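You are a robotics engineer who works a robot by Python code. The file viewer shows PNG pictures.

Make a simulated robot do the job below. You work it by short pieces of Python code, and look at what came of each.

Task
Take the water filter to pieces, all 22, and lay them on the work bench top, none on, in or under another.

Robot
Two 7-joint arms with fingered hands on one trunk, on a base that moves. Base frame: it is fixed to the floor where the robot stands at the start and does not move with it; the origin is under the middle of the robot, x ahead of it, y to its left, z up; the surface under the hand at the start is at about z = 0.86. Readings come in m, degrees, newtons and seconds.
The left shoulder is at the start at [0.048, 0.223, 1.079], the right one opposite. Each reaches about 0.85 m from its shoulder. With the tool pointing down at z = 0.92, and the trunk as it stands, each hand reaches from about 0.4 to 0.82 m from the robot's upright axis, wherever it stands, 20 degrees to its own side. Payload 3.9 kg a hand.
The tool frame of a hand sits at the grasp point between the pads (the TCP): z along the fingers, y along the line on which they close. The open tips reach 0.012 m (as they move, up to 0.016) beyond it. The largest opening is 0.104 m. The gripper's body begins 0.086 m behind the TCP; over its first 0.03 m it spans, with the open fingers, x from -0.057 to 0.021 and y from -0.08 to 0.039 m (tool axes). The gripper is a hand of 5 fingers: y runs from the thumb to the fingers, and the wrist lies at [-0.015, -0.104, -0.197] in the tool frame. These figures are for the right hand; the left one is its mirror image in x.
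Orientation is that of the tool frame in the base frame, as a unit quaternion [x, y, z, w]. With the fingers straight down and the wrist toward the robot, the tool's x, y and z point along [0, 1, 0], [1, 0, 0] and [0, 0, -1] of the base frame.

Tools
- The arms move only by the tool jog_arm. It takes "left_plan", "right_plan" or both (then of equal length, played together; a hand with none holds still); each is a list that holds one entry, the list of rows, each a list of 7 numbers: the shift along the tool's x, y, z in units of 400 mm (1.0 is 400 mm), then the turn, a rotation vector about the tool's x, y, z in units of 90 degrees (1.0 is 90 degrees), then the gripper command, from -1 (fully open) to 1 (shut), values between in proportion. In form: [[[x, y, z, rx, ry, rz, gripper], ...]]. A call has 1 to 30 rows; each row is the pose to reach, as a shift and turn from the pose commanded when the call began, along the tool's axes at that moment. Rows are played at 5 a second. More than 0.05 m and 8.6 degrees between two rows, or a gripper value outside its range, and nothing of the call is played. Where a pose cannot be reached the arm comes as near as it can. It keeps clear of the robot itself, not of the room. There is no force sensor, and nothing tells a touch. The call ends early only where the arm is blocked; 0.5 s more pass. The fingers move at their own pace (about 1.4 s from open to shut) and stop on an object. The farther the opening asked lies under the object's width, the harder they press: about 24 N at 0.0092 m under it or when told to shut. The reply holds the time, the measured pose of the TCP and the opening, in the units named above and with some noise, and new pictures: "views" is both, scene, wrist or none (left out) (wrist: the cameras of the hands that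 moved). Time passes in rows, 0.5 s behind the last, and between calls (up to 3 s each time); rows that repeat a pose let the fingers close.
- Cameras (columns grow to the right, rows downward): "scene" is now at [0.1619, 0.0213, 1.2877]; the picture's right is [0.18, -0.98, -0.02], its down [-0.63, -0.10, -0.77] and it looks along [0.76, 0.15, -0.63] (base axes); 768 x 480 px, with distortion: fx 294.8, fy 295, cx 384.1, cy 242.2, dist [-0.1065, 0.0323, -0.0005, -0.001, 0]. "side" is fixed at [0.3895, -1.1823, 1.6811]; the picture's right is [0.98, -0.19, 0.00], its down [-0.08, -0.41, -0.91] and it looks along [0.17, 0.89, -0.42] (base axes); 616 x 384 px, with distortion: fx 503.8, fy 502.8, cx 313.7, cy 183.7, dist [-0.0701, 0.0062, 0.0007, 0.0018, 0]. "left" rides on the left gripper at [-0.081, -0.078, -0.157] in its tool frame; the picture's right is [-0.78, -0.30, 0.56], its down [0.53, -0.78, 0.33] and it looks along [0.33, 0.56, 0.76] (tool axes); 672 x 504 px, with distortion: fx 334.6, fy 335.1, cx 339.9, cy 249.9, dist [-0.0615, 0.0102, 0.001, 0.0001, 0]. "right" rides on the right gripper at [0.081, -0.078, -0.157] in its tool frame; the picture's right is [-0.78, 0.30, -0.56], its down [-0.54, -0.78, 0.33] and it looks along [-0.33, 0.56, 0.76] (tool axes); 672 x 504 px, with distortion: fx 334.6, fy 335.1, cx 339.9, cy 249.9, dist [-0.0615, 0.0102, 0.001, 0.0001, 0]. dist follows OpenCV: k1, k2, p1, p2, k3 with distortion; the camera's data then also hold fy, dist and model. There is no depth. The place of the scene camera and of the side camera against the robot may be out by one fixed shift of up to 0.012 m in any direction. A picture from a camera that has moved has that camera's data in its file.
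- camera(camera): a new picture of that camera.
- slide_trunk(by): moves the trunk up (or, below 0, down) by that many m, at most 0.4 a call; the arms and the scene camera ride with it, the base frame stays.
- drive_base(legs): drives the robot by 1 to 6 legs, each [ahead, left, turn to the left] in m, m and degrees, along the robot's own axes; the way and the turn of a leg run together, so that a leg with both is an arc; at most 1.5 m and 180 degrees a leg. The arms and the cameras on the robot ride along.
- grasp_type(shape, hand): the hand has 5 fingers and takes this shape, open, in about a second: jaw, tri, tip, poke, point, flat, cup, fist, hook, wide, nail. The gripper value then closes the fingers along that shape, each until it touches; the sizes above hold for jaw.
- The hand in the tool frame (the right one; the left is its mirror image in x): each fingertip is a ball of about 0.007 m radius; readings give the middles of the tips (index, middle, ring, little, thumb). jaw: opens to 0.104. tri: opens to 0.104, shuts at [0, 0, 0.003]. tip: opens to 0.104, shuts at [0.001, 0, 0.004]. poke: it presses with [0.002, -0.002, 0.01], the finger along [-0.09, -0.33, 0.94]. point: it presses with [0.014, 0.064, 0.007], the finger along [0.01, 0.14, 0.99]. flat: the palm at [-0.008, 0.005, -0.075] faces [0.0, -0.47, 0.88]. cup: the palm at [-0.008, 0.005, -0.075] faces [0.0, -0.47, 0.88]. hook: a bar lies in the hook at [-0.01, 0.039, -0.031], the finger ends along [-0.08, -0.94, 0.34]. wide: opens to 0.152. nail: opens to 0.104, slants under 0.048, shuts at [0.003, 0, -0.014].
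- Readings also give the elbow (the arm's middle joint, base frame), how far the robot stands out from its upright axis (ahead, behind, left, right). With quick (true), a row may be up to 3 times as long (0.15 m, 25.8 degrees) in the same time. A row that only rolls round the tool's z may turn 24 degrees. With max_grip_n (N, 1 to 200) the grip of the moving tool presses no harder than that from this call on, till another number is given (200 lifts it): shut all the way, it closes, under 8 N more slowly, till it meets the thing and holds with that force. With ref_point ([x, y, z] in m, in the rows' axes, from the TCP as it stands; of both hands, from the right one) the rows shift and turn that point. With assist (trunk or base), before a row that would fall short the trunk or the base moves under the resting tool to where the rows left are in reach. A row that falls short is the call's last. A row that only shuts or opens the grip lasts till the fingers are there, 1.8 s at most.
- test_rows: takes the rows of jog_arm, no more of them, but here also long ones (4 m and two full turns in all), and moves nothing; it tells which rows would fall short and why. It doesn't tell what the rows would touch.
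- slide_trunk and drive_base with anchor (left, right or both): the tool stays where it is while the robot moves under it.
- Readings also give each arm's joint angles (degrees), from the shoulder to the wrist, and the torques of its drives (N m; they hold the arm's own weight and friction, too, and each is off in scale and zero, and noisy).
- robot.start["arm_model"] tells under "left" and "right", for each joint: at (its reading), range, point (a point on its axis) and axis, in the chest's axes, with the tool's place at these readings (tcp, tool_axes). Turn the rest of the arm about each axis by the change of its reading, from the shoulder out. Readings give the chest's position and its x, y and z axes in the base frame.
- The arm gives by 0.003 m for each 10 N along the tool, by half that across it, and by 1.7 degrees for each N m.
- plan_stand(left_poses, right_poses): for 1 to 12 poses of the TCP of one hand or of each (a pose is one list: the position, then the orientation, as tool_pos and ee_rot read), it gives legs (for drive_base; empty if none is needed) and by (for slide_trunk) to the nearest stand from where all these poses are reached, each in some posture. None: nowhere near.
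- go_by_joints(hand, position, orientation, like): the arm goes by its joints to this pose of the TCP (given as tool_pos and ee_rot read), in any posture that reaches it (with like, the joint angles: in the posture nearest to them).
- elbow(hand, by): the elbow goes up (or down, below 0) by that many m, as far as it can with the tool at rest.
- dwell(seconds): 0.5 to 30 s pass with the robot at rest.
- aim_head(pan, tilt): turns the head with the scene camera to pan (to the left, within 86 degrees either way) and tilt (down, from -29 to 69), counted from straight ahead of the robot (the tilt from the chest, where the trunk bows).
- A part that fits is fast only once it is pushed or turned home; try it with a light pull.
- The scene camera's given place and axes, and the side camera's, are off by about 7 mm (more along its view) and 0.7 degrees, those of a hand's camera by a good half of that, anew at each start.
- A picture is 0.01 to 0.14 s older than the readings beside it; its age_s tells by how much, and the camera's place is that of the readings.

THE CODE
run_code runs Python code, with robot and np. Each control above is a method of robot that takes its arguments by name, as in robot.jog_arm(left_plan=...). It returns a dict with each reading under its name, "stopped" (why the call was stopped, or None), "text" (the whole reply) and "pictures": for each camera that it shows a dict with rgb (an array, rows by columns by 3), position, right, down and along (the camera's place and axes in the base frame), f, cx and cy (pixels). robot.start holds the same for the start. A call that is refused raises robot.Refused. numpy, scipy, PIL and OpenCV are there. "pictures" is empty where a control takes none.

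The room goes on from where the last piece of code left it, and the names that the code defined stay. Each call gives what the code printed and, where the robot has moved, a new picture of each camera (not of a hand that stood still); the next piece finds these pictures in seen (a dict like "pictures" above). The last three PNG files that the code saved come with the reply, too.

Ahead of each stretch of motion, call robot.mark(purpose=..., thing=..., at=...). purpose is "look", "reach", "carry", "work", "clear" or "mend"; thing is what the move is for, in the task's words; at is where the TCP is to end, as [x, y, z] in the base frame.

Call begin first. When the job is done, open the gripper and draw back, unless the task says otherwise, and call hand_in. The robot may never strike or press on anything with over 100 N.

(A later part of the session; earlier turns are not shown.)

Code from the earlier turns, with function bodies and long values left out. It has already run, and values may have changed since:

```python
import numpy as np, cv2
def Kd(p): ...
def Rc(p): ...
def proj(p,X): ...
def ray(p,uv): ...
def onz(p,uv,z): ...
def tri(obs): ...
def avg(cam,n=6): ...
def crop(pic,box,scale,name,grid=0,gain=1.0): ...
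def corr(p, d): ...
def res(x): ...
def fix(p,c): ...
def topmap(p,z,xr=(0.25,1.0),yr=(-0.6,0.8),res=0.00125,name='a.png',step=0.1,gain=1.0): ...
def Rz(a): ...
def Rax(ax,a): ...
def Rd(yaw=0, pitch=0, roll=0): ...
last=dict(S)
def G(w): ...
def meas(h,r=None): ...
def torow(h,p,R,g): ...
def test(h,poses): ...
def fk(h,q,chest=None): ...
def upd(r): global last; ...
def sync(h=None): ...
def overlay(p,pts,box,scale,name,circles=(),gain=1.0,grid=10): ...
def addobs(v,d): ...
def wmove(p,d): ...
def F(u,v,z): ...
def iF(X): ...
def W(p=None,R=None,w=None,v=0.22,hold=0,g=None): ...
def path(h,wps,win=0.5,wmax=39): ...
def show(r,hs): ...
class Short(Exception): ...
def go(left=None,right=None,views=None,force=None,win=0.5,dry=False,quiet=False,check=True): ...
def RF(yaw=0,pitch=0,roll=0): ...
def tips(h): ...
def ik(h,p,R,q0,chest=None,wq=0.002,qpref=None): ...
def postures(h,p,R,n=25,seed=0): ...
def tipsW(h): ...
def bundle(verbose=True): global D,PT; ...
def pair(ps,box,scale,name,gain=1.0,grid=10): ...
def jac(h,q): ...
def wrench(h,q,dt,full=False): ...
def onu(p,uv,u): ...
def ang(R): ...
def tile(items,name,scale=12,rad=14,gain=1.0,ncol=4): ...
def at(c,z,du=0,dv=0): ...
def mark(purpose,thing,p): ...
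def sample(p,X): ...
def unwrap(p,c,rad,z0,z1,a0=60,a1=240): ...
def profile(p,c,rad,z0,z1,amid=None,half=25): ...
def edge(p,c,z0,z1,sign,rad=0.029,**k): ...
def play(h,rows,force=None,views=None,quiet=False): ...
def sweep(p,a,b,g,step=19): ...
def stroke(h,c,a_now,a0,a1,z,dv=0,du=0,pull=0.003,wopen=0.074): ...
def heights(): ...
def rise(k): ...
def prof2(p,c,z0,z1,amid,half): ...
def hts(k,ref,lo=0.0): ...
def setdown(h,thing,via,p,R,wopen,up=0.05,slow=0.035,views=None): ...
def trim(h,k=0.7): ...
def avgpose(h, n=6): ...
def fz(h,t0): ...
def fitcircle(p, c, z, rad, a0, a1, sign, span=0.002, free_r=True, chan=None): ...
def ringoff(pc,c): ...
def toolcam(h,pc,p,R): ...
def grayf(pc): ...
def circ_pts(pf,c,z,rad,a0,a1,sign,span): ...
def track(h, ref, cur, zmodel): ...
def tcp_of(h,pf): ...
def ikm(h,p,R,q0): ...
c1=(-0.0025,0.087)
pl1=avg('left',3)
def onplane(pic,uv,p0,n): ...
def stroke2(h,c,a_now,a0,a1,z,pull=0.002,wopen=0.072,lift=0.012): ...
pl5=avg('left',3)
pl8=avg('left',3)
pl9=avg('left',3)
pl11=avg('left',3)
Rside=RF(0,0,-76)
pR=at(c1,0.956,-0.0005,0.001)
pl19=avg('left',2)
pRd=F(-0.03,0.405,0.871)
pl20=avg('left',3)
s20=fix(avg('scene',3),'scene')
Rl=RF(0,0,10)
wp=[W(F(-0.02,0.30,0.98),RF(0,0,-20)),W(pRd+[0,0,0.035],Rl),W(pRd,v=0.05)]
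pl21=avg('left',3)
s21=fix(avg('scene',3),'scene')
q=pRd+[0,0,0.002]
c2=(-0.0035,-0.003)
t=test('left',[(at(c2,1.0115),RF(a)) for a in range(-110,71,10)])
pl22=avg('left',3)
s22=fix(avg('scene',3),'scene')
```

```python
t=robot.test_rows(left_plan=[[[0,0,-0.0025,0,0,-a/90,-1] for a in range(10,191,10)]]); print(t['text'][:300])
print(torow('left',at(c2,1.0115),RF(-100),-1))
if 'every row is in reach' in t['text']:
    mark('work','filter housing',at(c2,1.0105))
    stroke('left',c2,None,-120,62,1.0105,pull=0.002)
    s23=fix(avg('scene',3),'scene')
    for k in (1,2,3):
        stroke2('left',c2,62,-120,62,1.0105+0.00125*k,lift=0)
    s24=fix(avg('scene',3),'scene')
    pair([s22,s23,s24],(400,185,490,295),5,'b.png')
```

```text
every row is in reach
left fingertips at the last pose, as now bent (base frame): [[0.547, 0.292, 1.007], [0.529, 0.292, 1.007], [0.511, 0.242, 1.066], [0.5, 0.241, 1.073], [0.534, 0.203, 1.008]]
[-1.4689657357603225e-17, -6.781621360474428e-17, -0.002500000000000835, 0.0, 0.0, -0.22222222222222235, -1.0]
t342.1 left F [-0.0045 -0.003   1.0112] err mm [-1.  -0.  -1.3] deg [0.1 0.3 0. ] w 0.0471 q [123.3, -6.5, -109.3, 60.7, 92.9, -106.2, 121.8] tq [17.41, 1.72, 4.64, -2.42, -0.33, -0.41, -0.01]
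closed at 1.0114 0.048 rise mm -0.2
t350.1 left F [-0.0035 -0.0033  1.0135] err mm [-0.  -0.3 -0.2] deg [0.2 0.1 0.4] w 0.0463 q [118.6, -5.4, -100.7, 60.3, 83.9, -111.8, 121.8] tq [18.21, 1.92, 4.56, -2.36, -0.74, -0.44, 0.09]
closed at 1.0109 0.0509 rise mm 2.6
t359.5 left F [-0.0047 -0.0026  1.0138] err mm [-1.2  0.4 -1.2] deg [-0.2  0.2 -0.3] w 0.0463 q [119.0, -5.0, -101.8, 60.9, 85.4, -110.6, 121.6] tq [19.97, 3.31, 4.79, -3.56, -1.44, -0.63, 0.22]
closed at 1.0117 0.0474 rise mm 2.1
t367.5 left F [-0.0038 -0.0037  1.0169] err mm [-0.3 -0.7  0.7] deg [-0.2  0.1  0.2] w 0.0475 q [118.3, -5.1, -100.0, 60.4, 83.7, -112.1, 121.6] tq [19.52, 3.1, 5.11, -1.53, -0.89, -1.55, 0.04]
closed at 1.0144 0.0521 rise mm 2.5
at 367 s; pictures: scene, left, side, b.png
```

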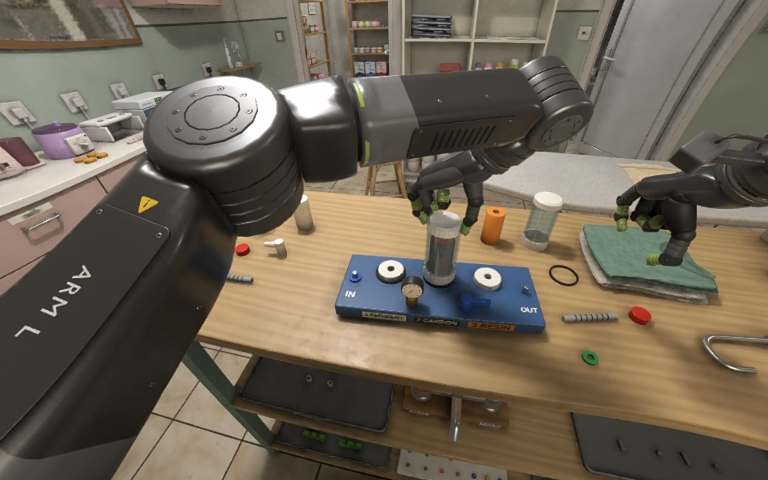

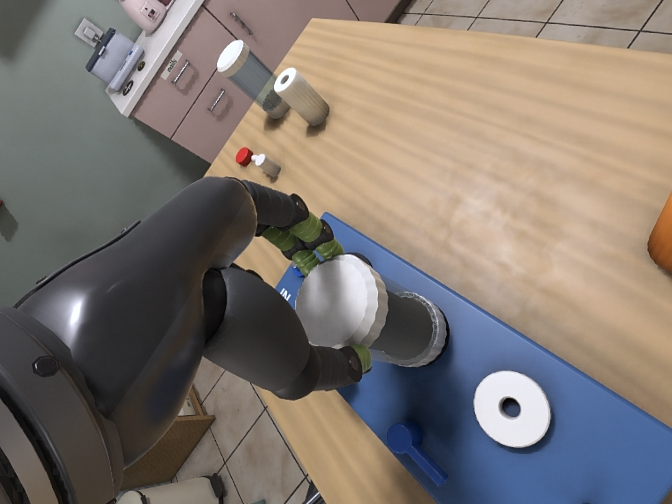

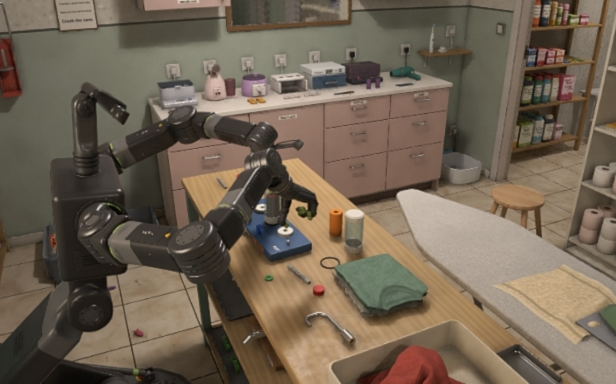

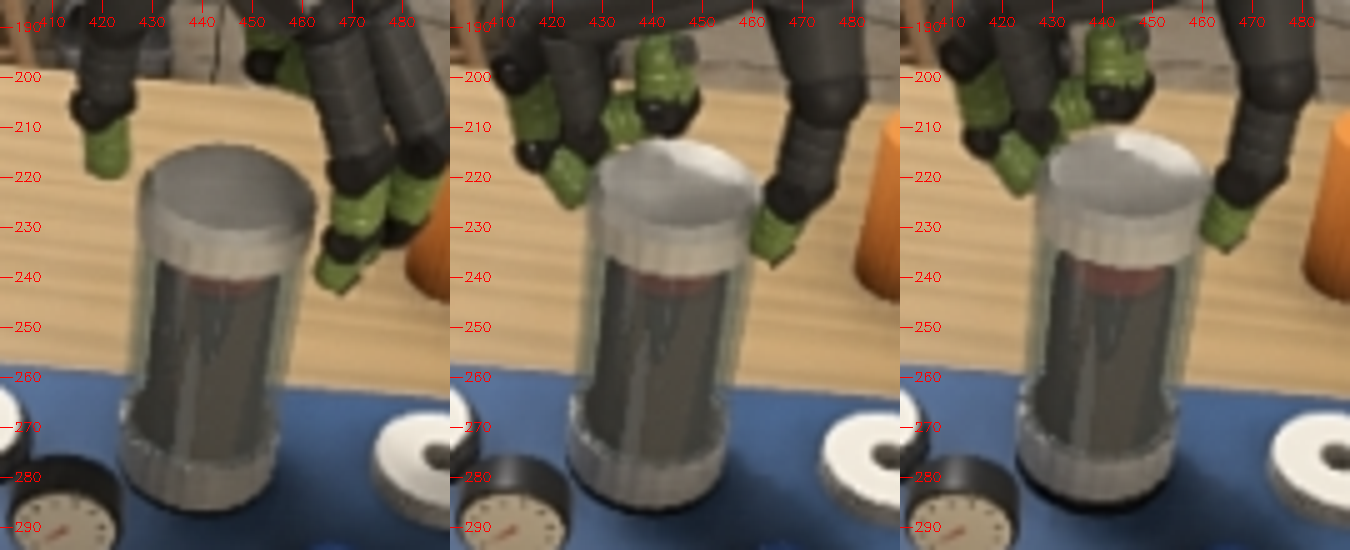

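```python
stroke2('left',c2,62,-123,58,1.0105+0.00125*4,lift=0)
stroke2('left',c2,58,-123,58,1.0105+0.00125*5,pull=0.005,lift=0)
s25=fix(avg('scene',3),'scene'); pl25=avg('left',3)
pair([s24,s25],(400,185,490,295),6,'b.png')
pair([pl5,pl25],(270,220,470,400),3,'a.png')
```

```text
t375.5 left F [-0.0021 -0.0035  1.0174] err mm [ 1.4 -0.5 -0.1] deg [-0.  -0.2  0.1] w 0.0467 q [120.4, -3.7, -100.2, 63.3, 83.9, -110.3, 119.2] tq [17.44, 2.97, 4.22, -1.72, -0.63, -1.0, -0.05]
closed at 1.0155 0.0508 rise mm 1.9
t385.4 left F [-0.0033 -0.0029  1.0207] err mm [ 0.2  0.1 -1. ] deg [-0.1  0.2  0.1] w 0.047 q [121.7, -4.1, -100.5, 62.5, 85.0, -110.7, 118.3] tq [17.87, 1.85, 5.3, -2.04, -0.55, -0.46, 0.02]
closed at 1.0171 0.0479 rise mm 3.6
at 385 s; pictures: scene, left, side, b.png, a.png
```

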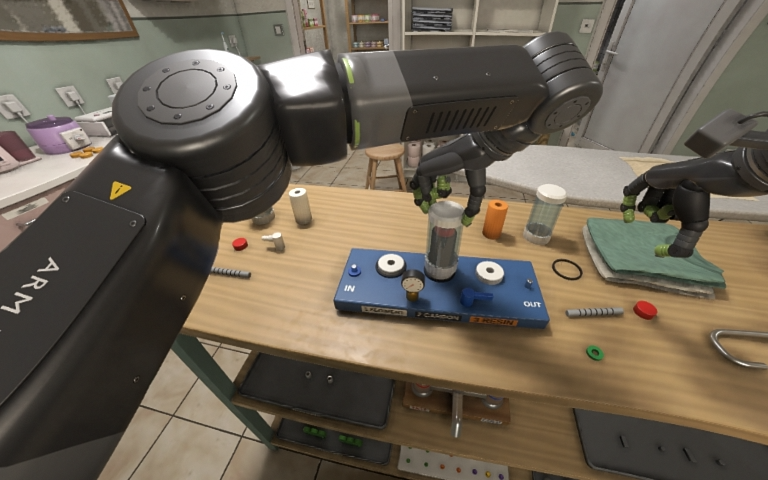

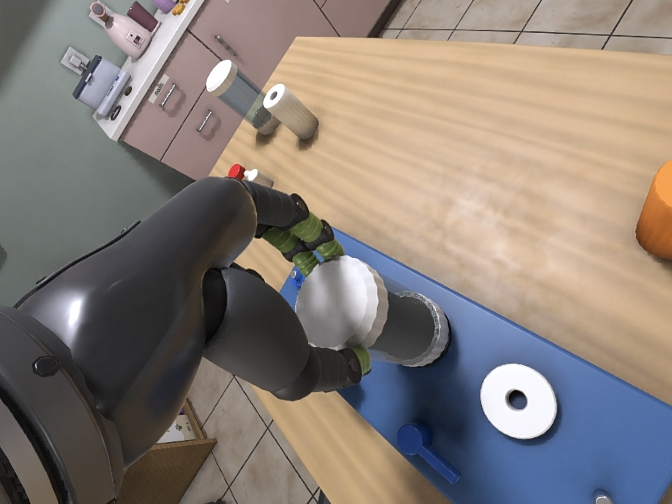

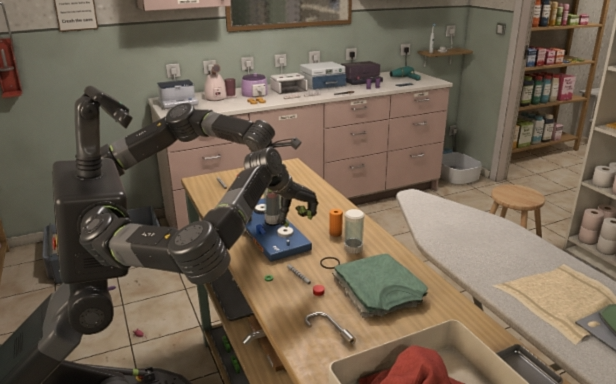

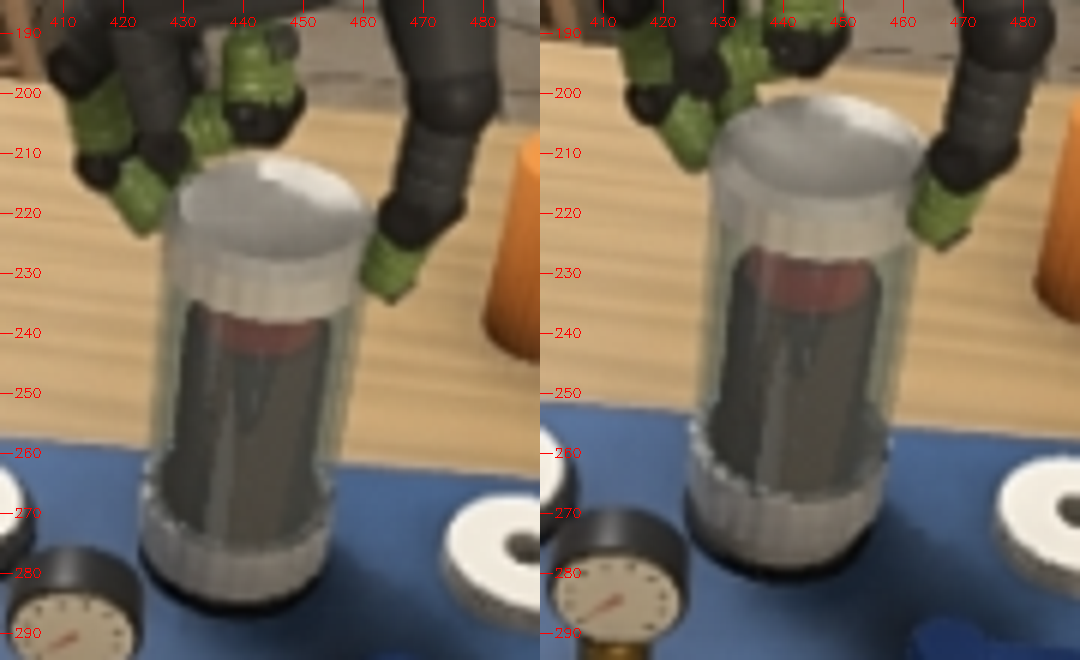

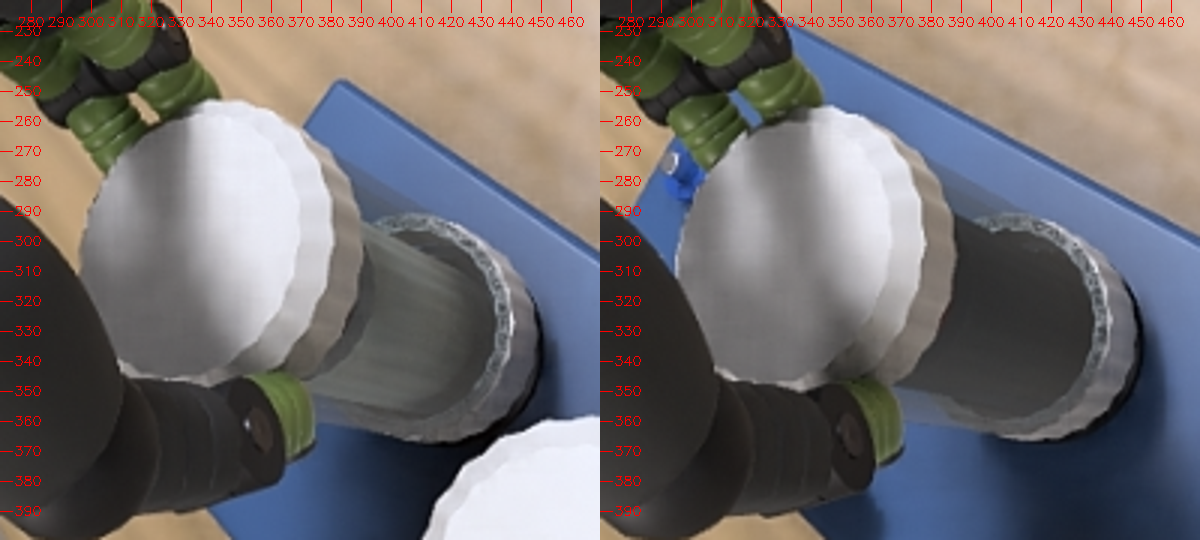

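```python
t0=np.array(last['left_joint torques'])
pH2=F(0.17,0.225,0.9765)
mark('carry','filter housing',pH2)
r=play('left',[(at(c2,z),RF(58),1.0) for z in (1.024,1.0265,1.029)])
print(fz('left',t0), iF(meas('right')[0]))
s26=fix(avg('scene',3),'scene'); pl26=avg('left',3)
pair([s25,s26],(400,185,490,295),6,'b.png')
pair([pl25,pl26],(270,220,470,400),3,'a.png')
```

```text
t386.6 left F [-0.0024 -0.0022  1.0285] err mm [ 1.1  0.8 -0.5] deg [-0.1  0.2  0.1] w 0.047 q [122.2, -4.1, -100.2, 61.8, 85.0, -111.1, 117.4] tq [18.25, 2.47, 5.05, -2.19, -0.69, -0.36, 0.03]
[0.8 0.7 0.5] [-0.04997497 -0.27501636  1.0294    ]
at 387 s; pictures: scene, left, side, b.png, a.png
```

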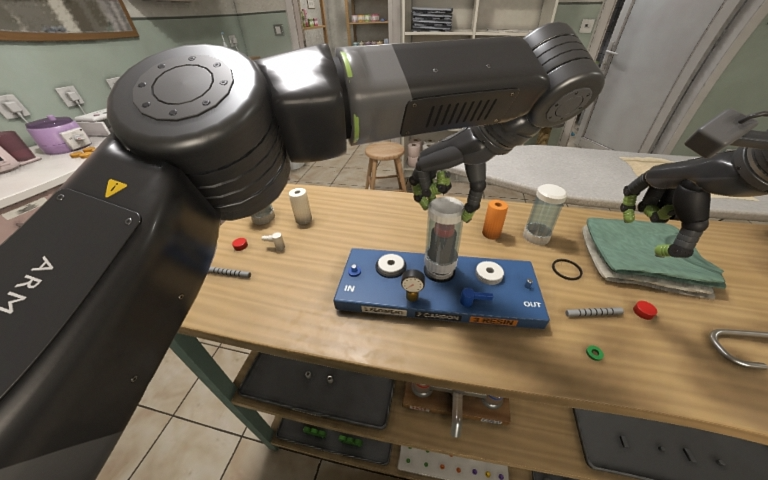

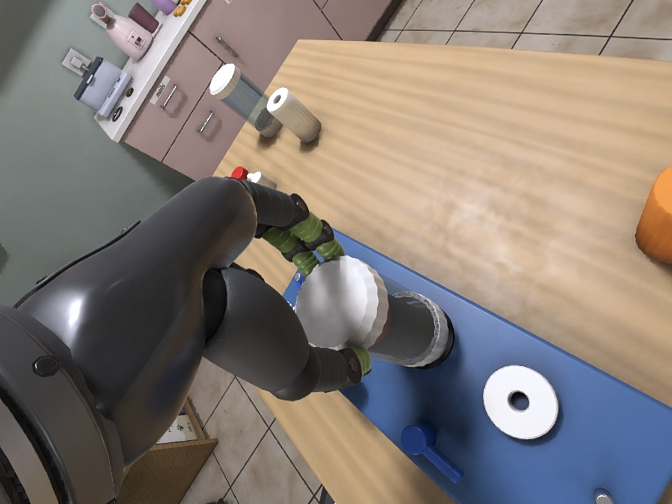

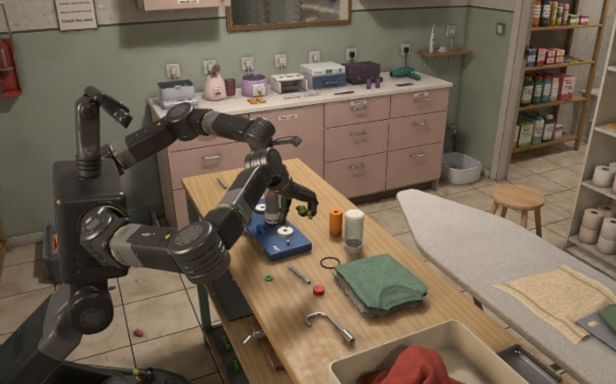

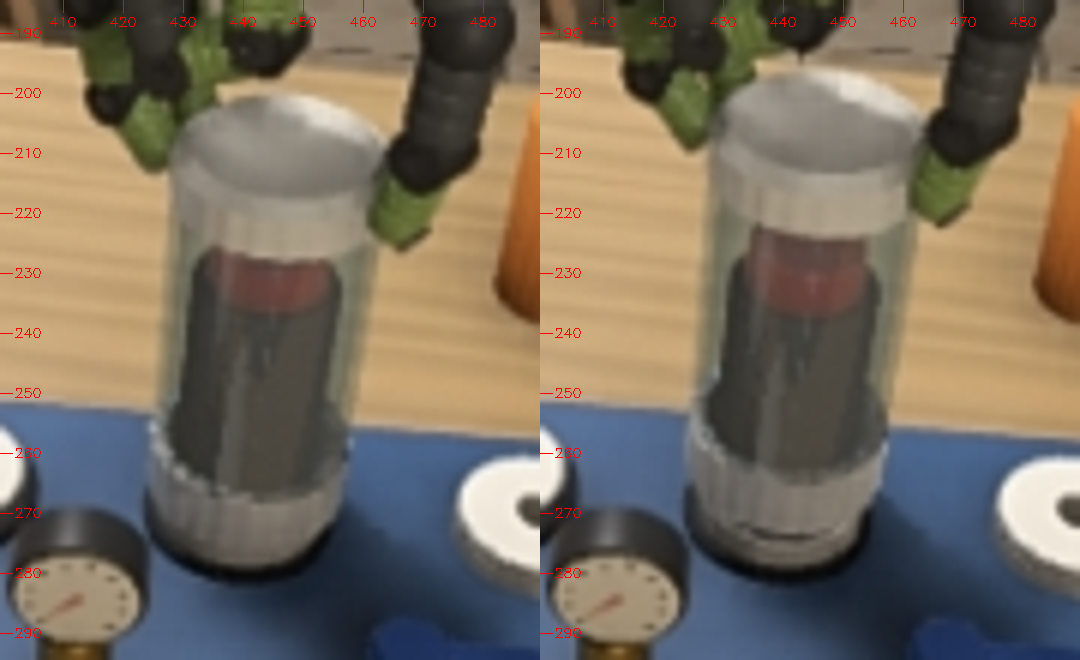

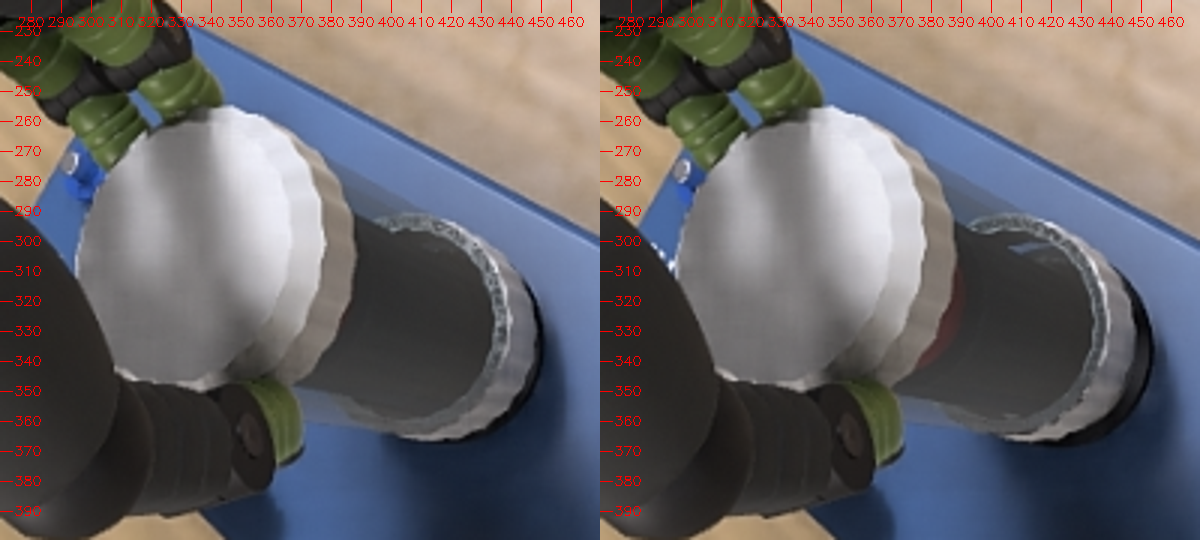

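```python
pH2=F(0.17,0.225,0.9758)
r=go(left=[W(at(c2,1.14),RF(30),v=0.12),W(F(0.12,0.16,1.11),RF(5)),W(pH2+[0,0,0.035],RF(0)),W(pH2,v=0.05)])
pl27=avg('left',3)
pair([pl26,pl27],(270,220,470,400),3,'a.png')
```

```text
t390.8 left F [0.1696 0.2244 0.9776] err mm [-0.4 -0.6  1.8] deg [-0.3  0.1  0. ] w 0.0468 q [108.0, 28.0, -93.2, 54.3, 78.4, -64.5, 31.5] tq [18.99, -1.44, 5.51, -1.03, -0.25, 0.5, -0.02]
at 391 s; pictures: scene, left, side, a.png
```

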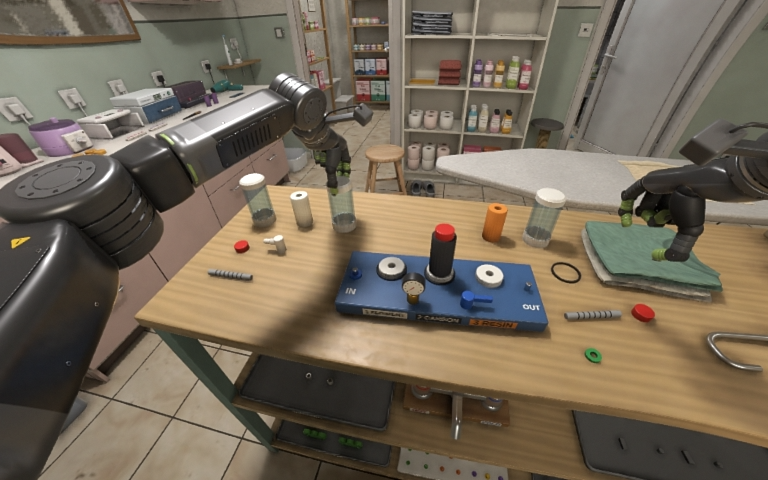

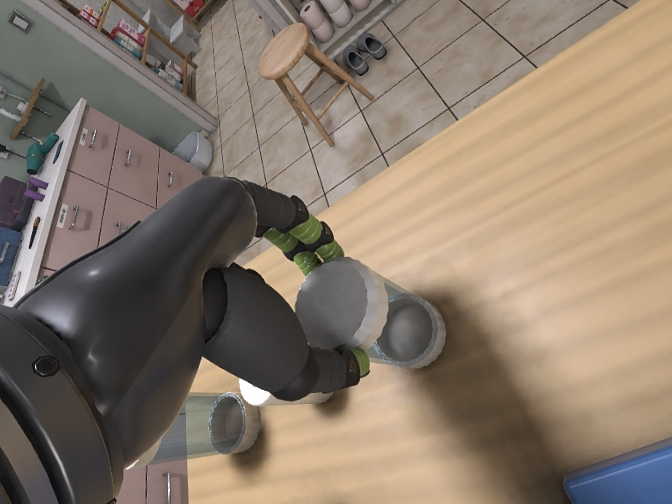

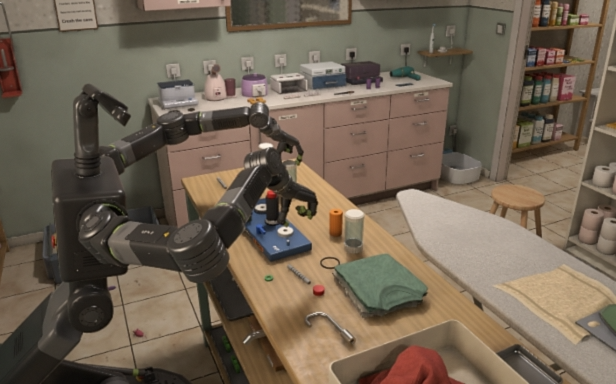

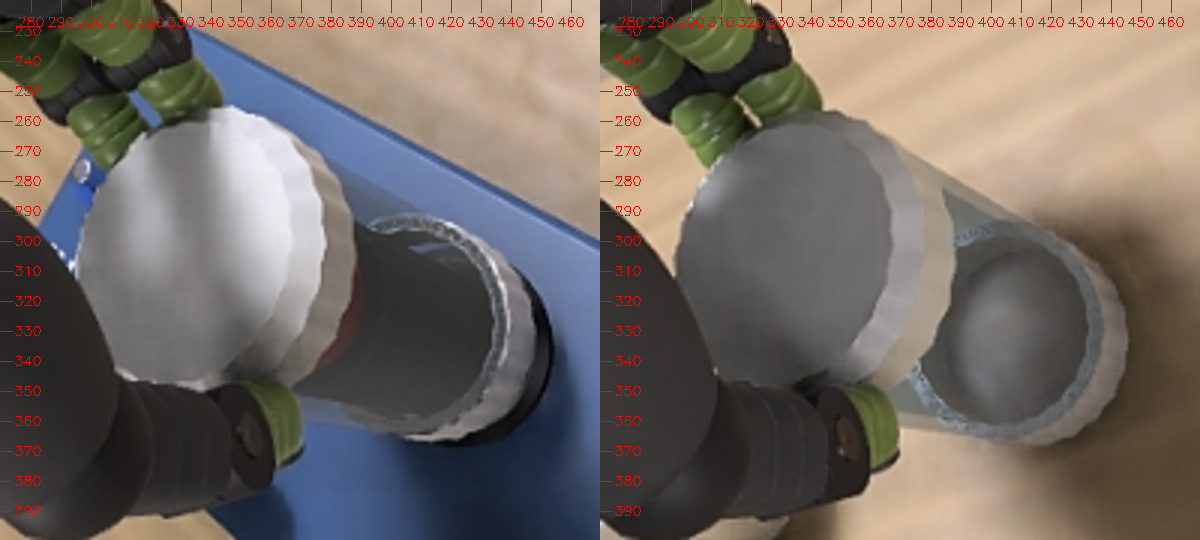

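```python
mark('clear','filter housing',pH2+[0,0,0.05])
q=pH2-[0,0,0.0015]
play('left',[(q,RF(0),1.0),(q,RF(0),G(0.076)),(q,RF(0),G(0.076)),(q,RF(0),G(0.076))],quiet=True)
mark('reach','red cap',at(c2,0.9935))
r=go(left=[W(pH2+[0,0,0.05],RF(0),v=0.15),W(F(0.08,0.11,1.04),RF(-10),w=0.052),W(at(c2,1.03),RF(-15)),W(at(c2,0.9935),v=0.08)])
pl28=avg('left',3)
pair([pl8,pl28],(270,220,450,400),4,'a.png')
```

```text
t396.2 left F [-0.0028 -0.0034  0.9933] err mm [ 0.7 -0.4 -0.2] deg [ 0.  0. -0.] w 0.0518 q [115.0, 20.0, -94.8, 92.3, 74.1, -72.3, 63.7] tq [17.83, 0.71, 7.28, -1.19, -0.62, 0.33, 0.1]
at 396 s; pictures: scene, left, side, a.png
```

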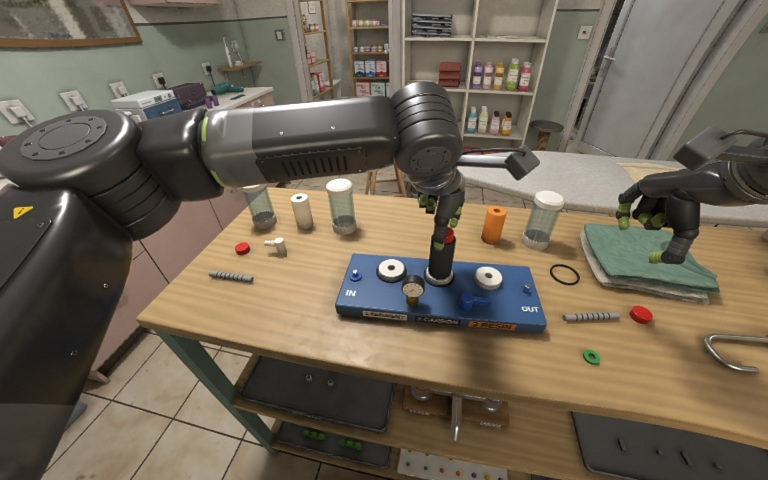

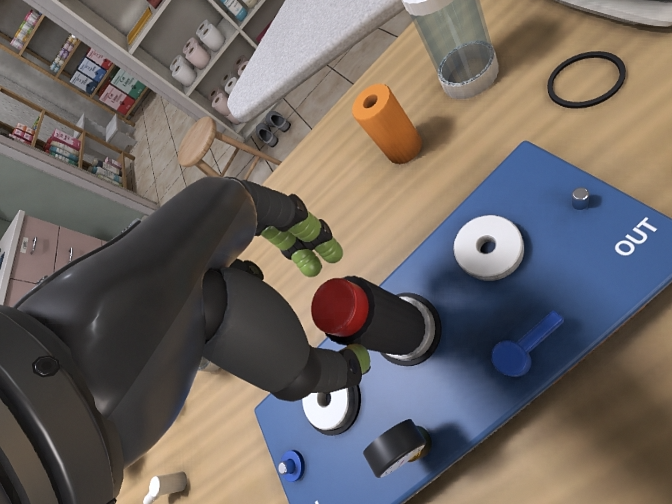

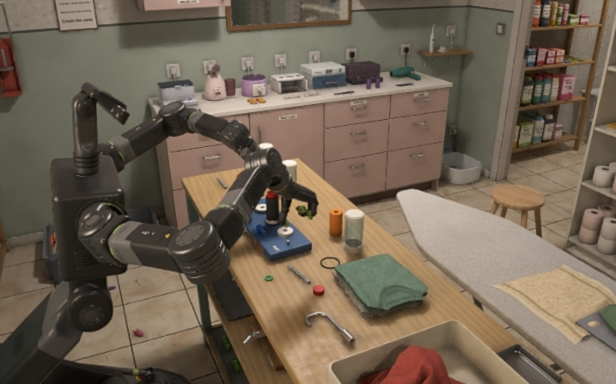

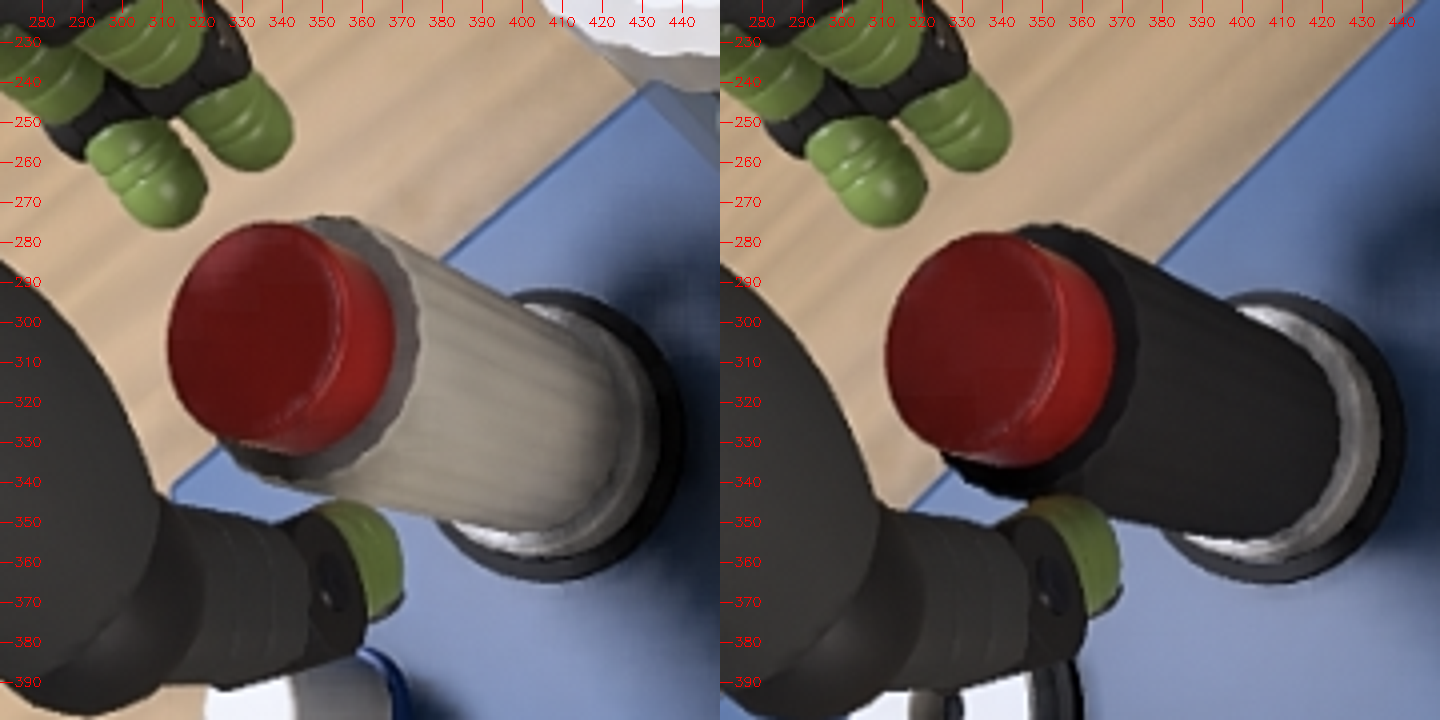

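```python
r=play('left',[(at(c2,0.9935),RF(-15),1.0)],force=16)
pC2=F(0.06,0.255,0.8715)
mark('carry','red cap',pC2)
r=go(left=[W(at(c2,1.005),v=0.04),W(at(c2,1.03),v=0.12)])
pl29=avg('left',2)
pair([pl9,pl29],(270,220,450,400),4,'a.png')
```

```text
t397.9 left F [-0.0031 -0.0034  0.9938] err mm [ 0.4 -0.4  0.3] deg [ 0.  0. -0.] w 0.0262 q [115.0, 20.0, -94.7, 92.2, 74.1, -72.4, 63.7] tq [17.1, 0.06, 7.13, -1.48, -0.58, 0.31, 0.05]
t399.3 left F [-0.0035 -0.0029  1.0291] err mm [ 0.   0.1 -0.9] deg [ 0.  0. -0.] w 0.0249 q [117.5, 19.4, -92.0, 89.5, 77.4, -75.2, 60.5] tq [17.8, -0.38, 7.19, -2.15, -0.56, 0.32, 0.01]
at 399 s; pictures: scene, left, side, a.png
```

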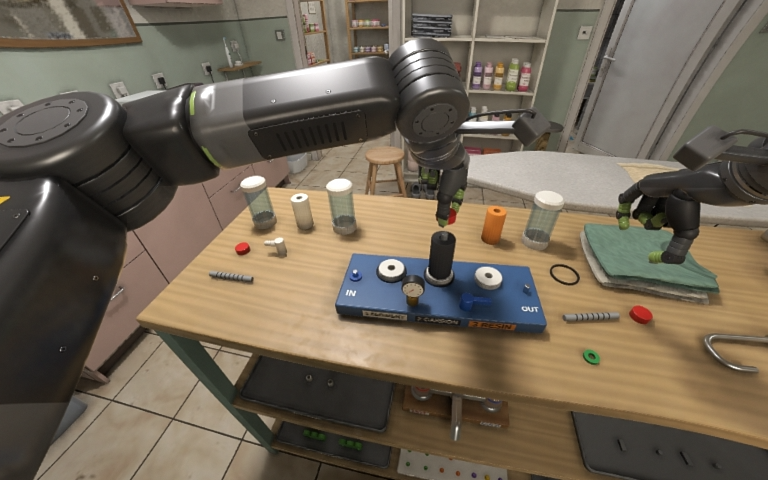

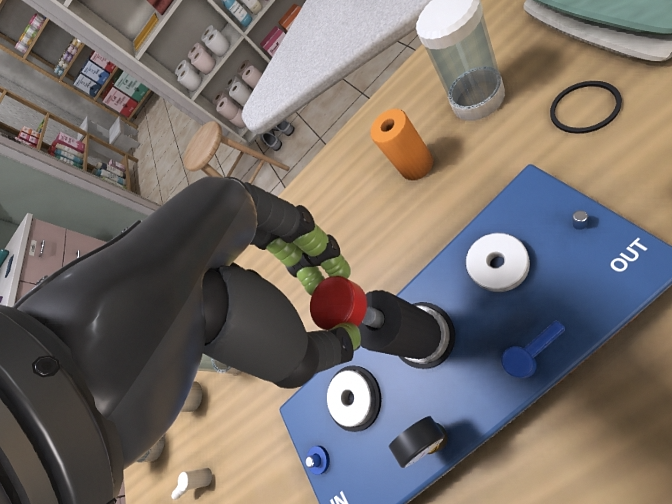

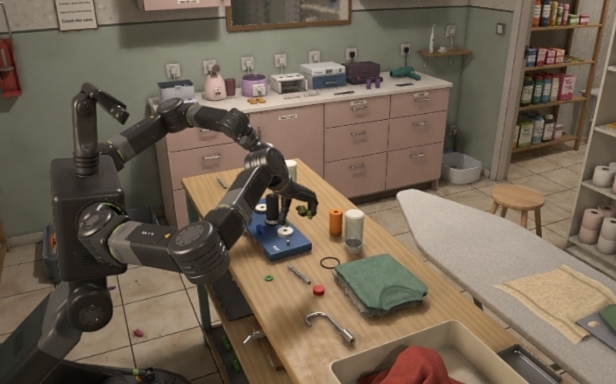

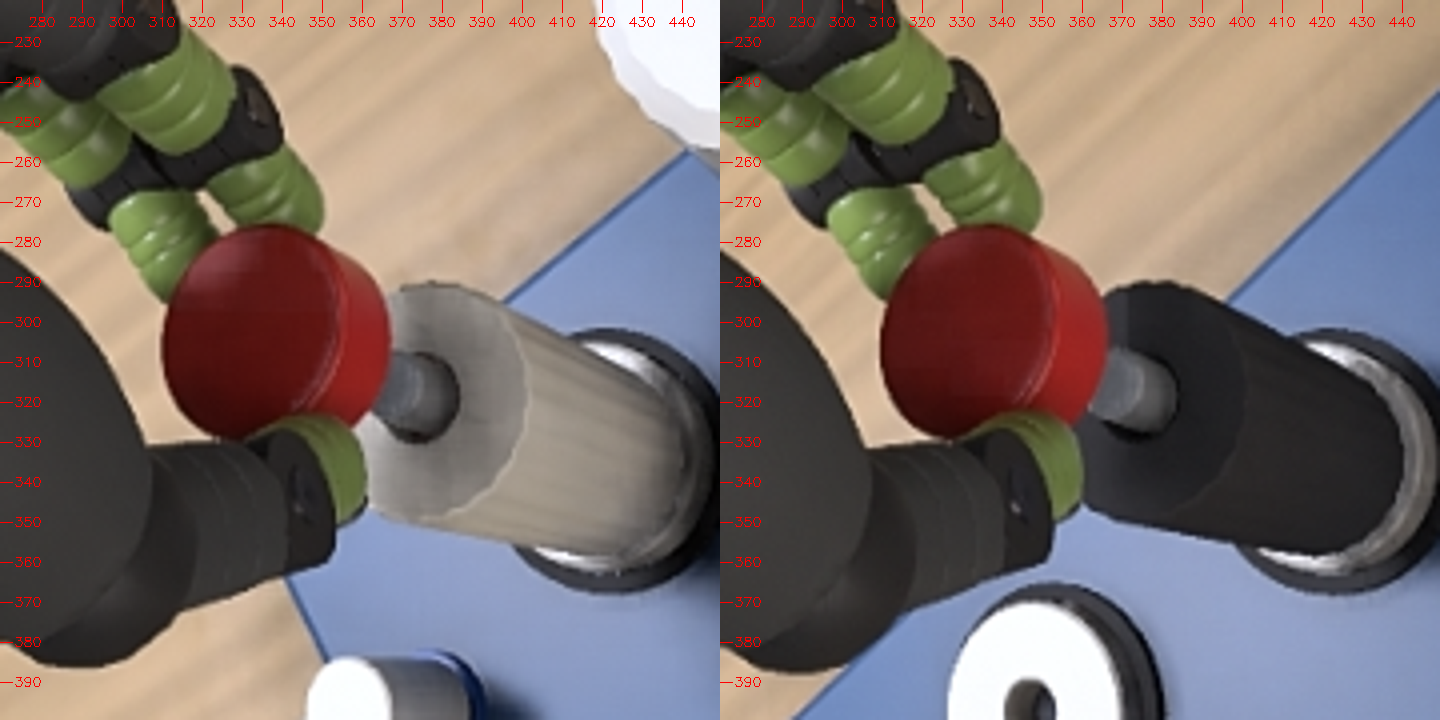

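```python
r=go(left=[W(F(0.03,0.14,1.01),RF(-5)),W(pC2+[0,0,0.04],RF(0)),W(pC2,v=0.05)])
pl30=avg('left',2)
mark('clear','red cap',pC2+[0,0,0.05])
play('left',[(pC2,RF(0),G(0.046))]*3,quiet=True)
mark('reach','filter cartridge',at(c2,0.970))
r=go(left=[W(pC2+[0,0,0.06],v=0.15),W(F(0.015,0.09,1.025),RF(-10),w=0.062),W(at(c2,1.02),RF(-15)),W(at(c2,0.970),v=0.10)])
pl31=avg('left',3)
pair([pl30,pl31,pl11],(270,220,450,400),3,'a.png')
```

```text
t402.4 left F [0.0607 0.2559 0.8721] err mm [0.7 0.9 0.6] deg [ 0.   0.  -0.2] w 0.0243 q [102.6, 49.0, -101.5, 92.0, 64.0, -58.0, 54.5] tq [14.78, -2.41, 6.77, 0.34, -0.34, 0.36, 0.08]
t407.9 left F [-0.0032 -0.0026  0.9704] err mm [0.3 0.4 0.4] deg [-0.2 -0.   0.1] w 0.0607 q [113.2, 20.4, -95.9, 93.5, 72.0, -71.0, 65.3] tq [17.4, -0.59, 7.04, -1.61, -0.55, 0.29, 0.02]
at 408 s; pictures: scene, left, side, a.png
```

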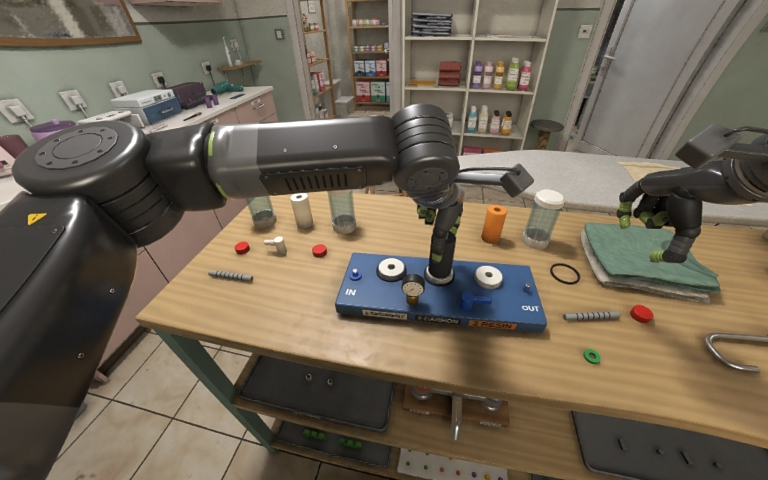

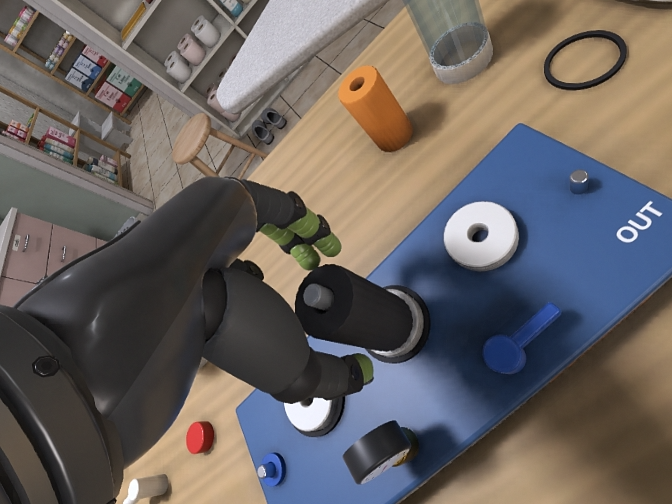

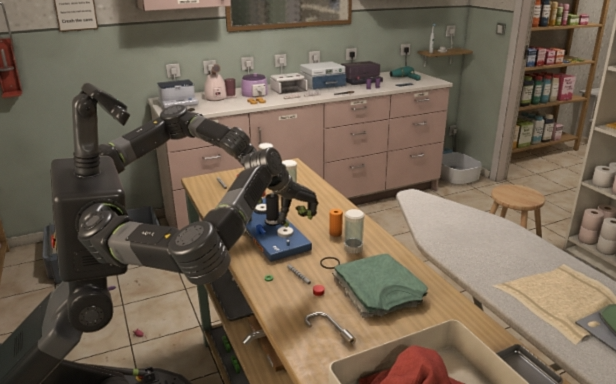

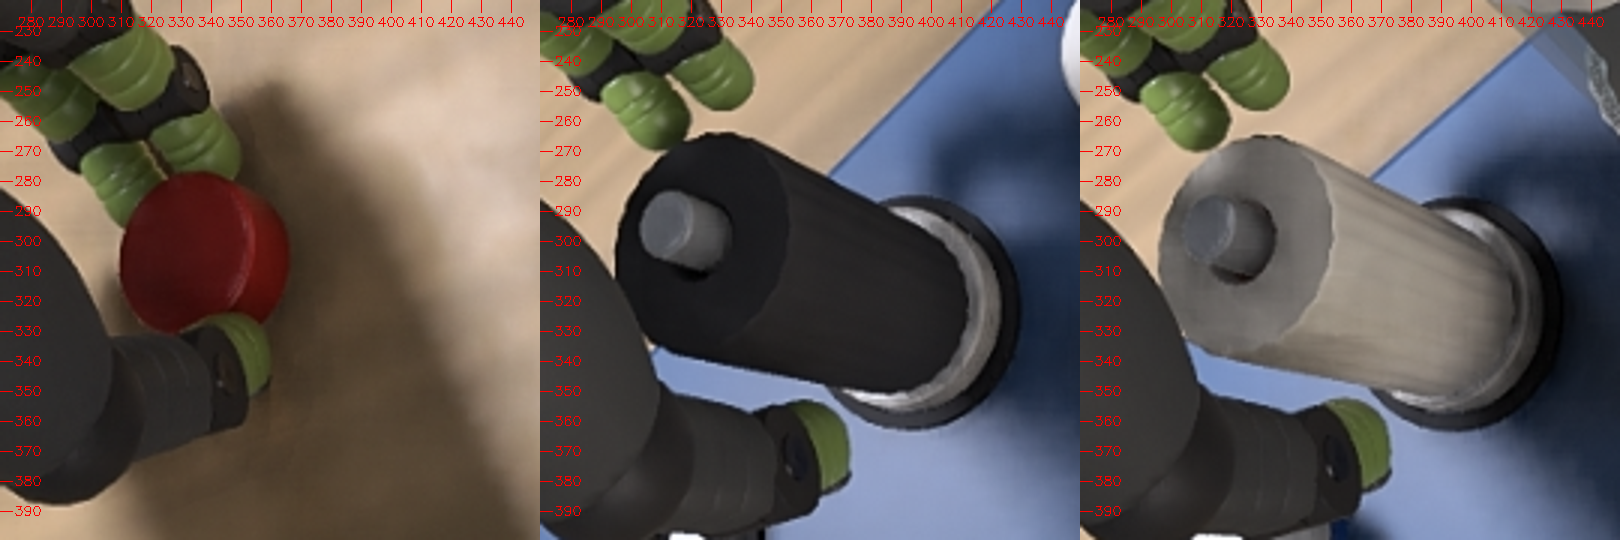

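```python
r=play('left',[(at(c2,0.970),RF(-15),1.0)],force=12)
pK2=F(0.18,0.115,0.9278)
mark('carry','filter cartridge',pK2)
r=go(left=[W(at(c2,0.98),v=0.05),W(at(c2,1.08),v=0.12)])
s32=fix(avg('scene',3),'scene'); pl32=avg('left',4)
pair([pl31,pl32],(270,220,490,400),3,'a.png')
crop(s32,(380,170,520,320),6,'b.png')
```

```text
t409.5 left F [-0.0033 -0.0028  0.9701] err mm [0.2 0.2 0.1] deg [-0.2 -0.   0.1] w 0.035 q [113.2, 20.4, -95.9, 93.5, 71.9, -71.0, 65.4] tq [17.36, 0.12, 6.98, -1.26, -0.7, 0.29, 0.09]
t411.4 left F [-0.0034 -0.0055  1.0785] err mm [ 0.1 -2.5 -1.5] deg [-0.2 -0.   0.1] w 0.0345 q [120.6, 17.7, -89.2, 84.3, 81.6, -78.6, 56.3] tq [17.67, -0.17, 7.04, -2.14, -0.58, 0.34, 0.05]
at 411 s; pictures: scene, left, side, a.png, b.png
```

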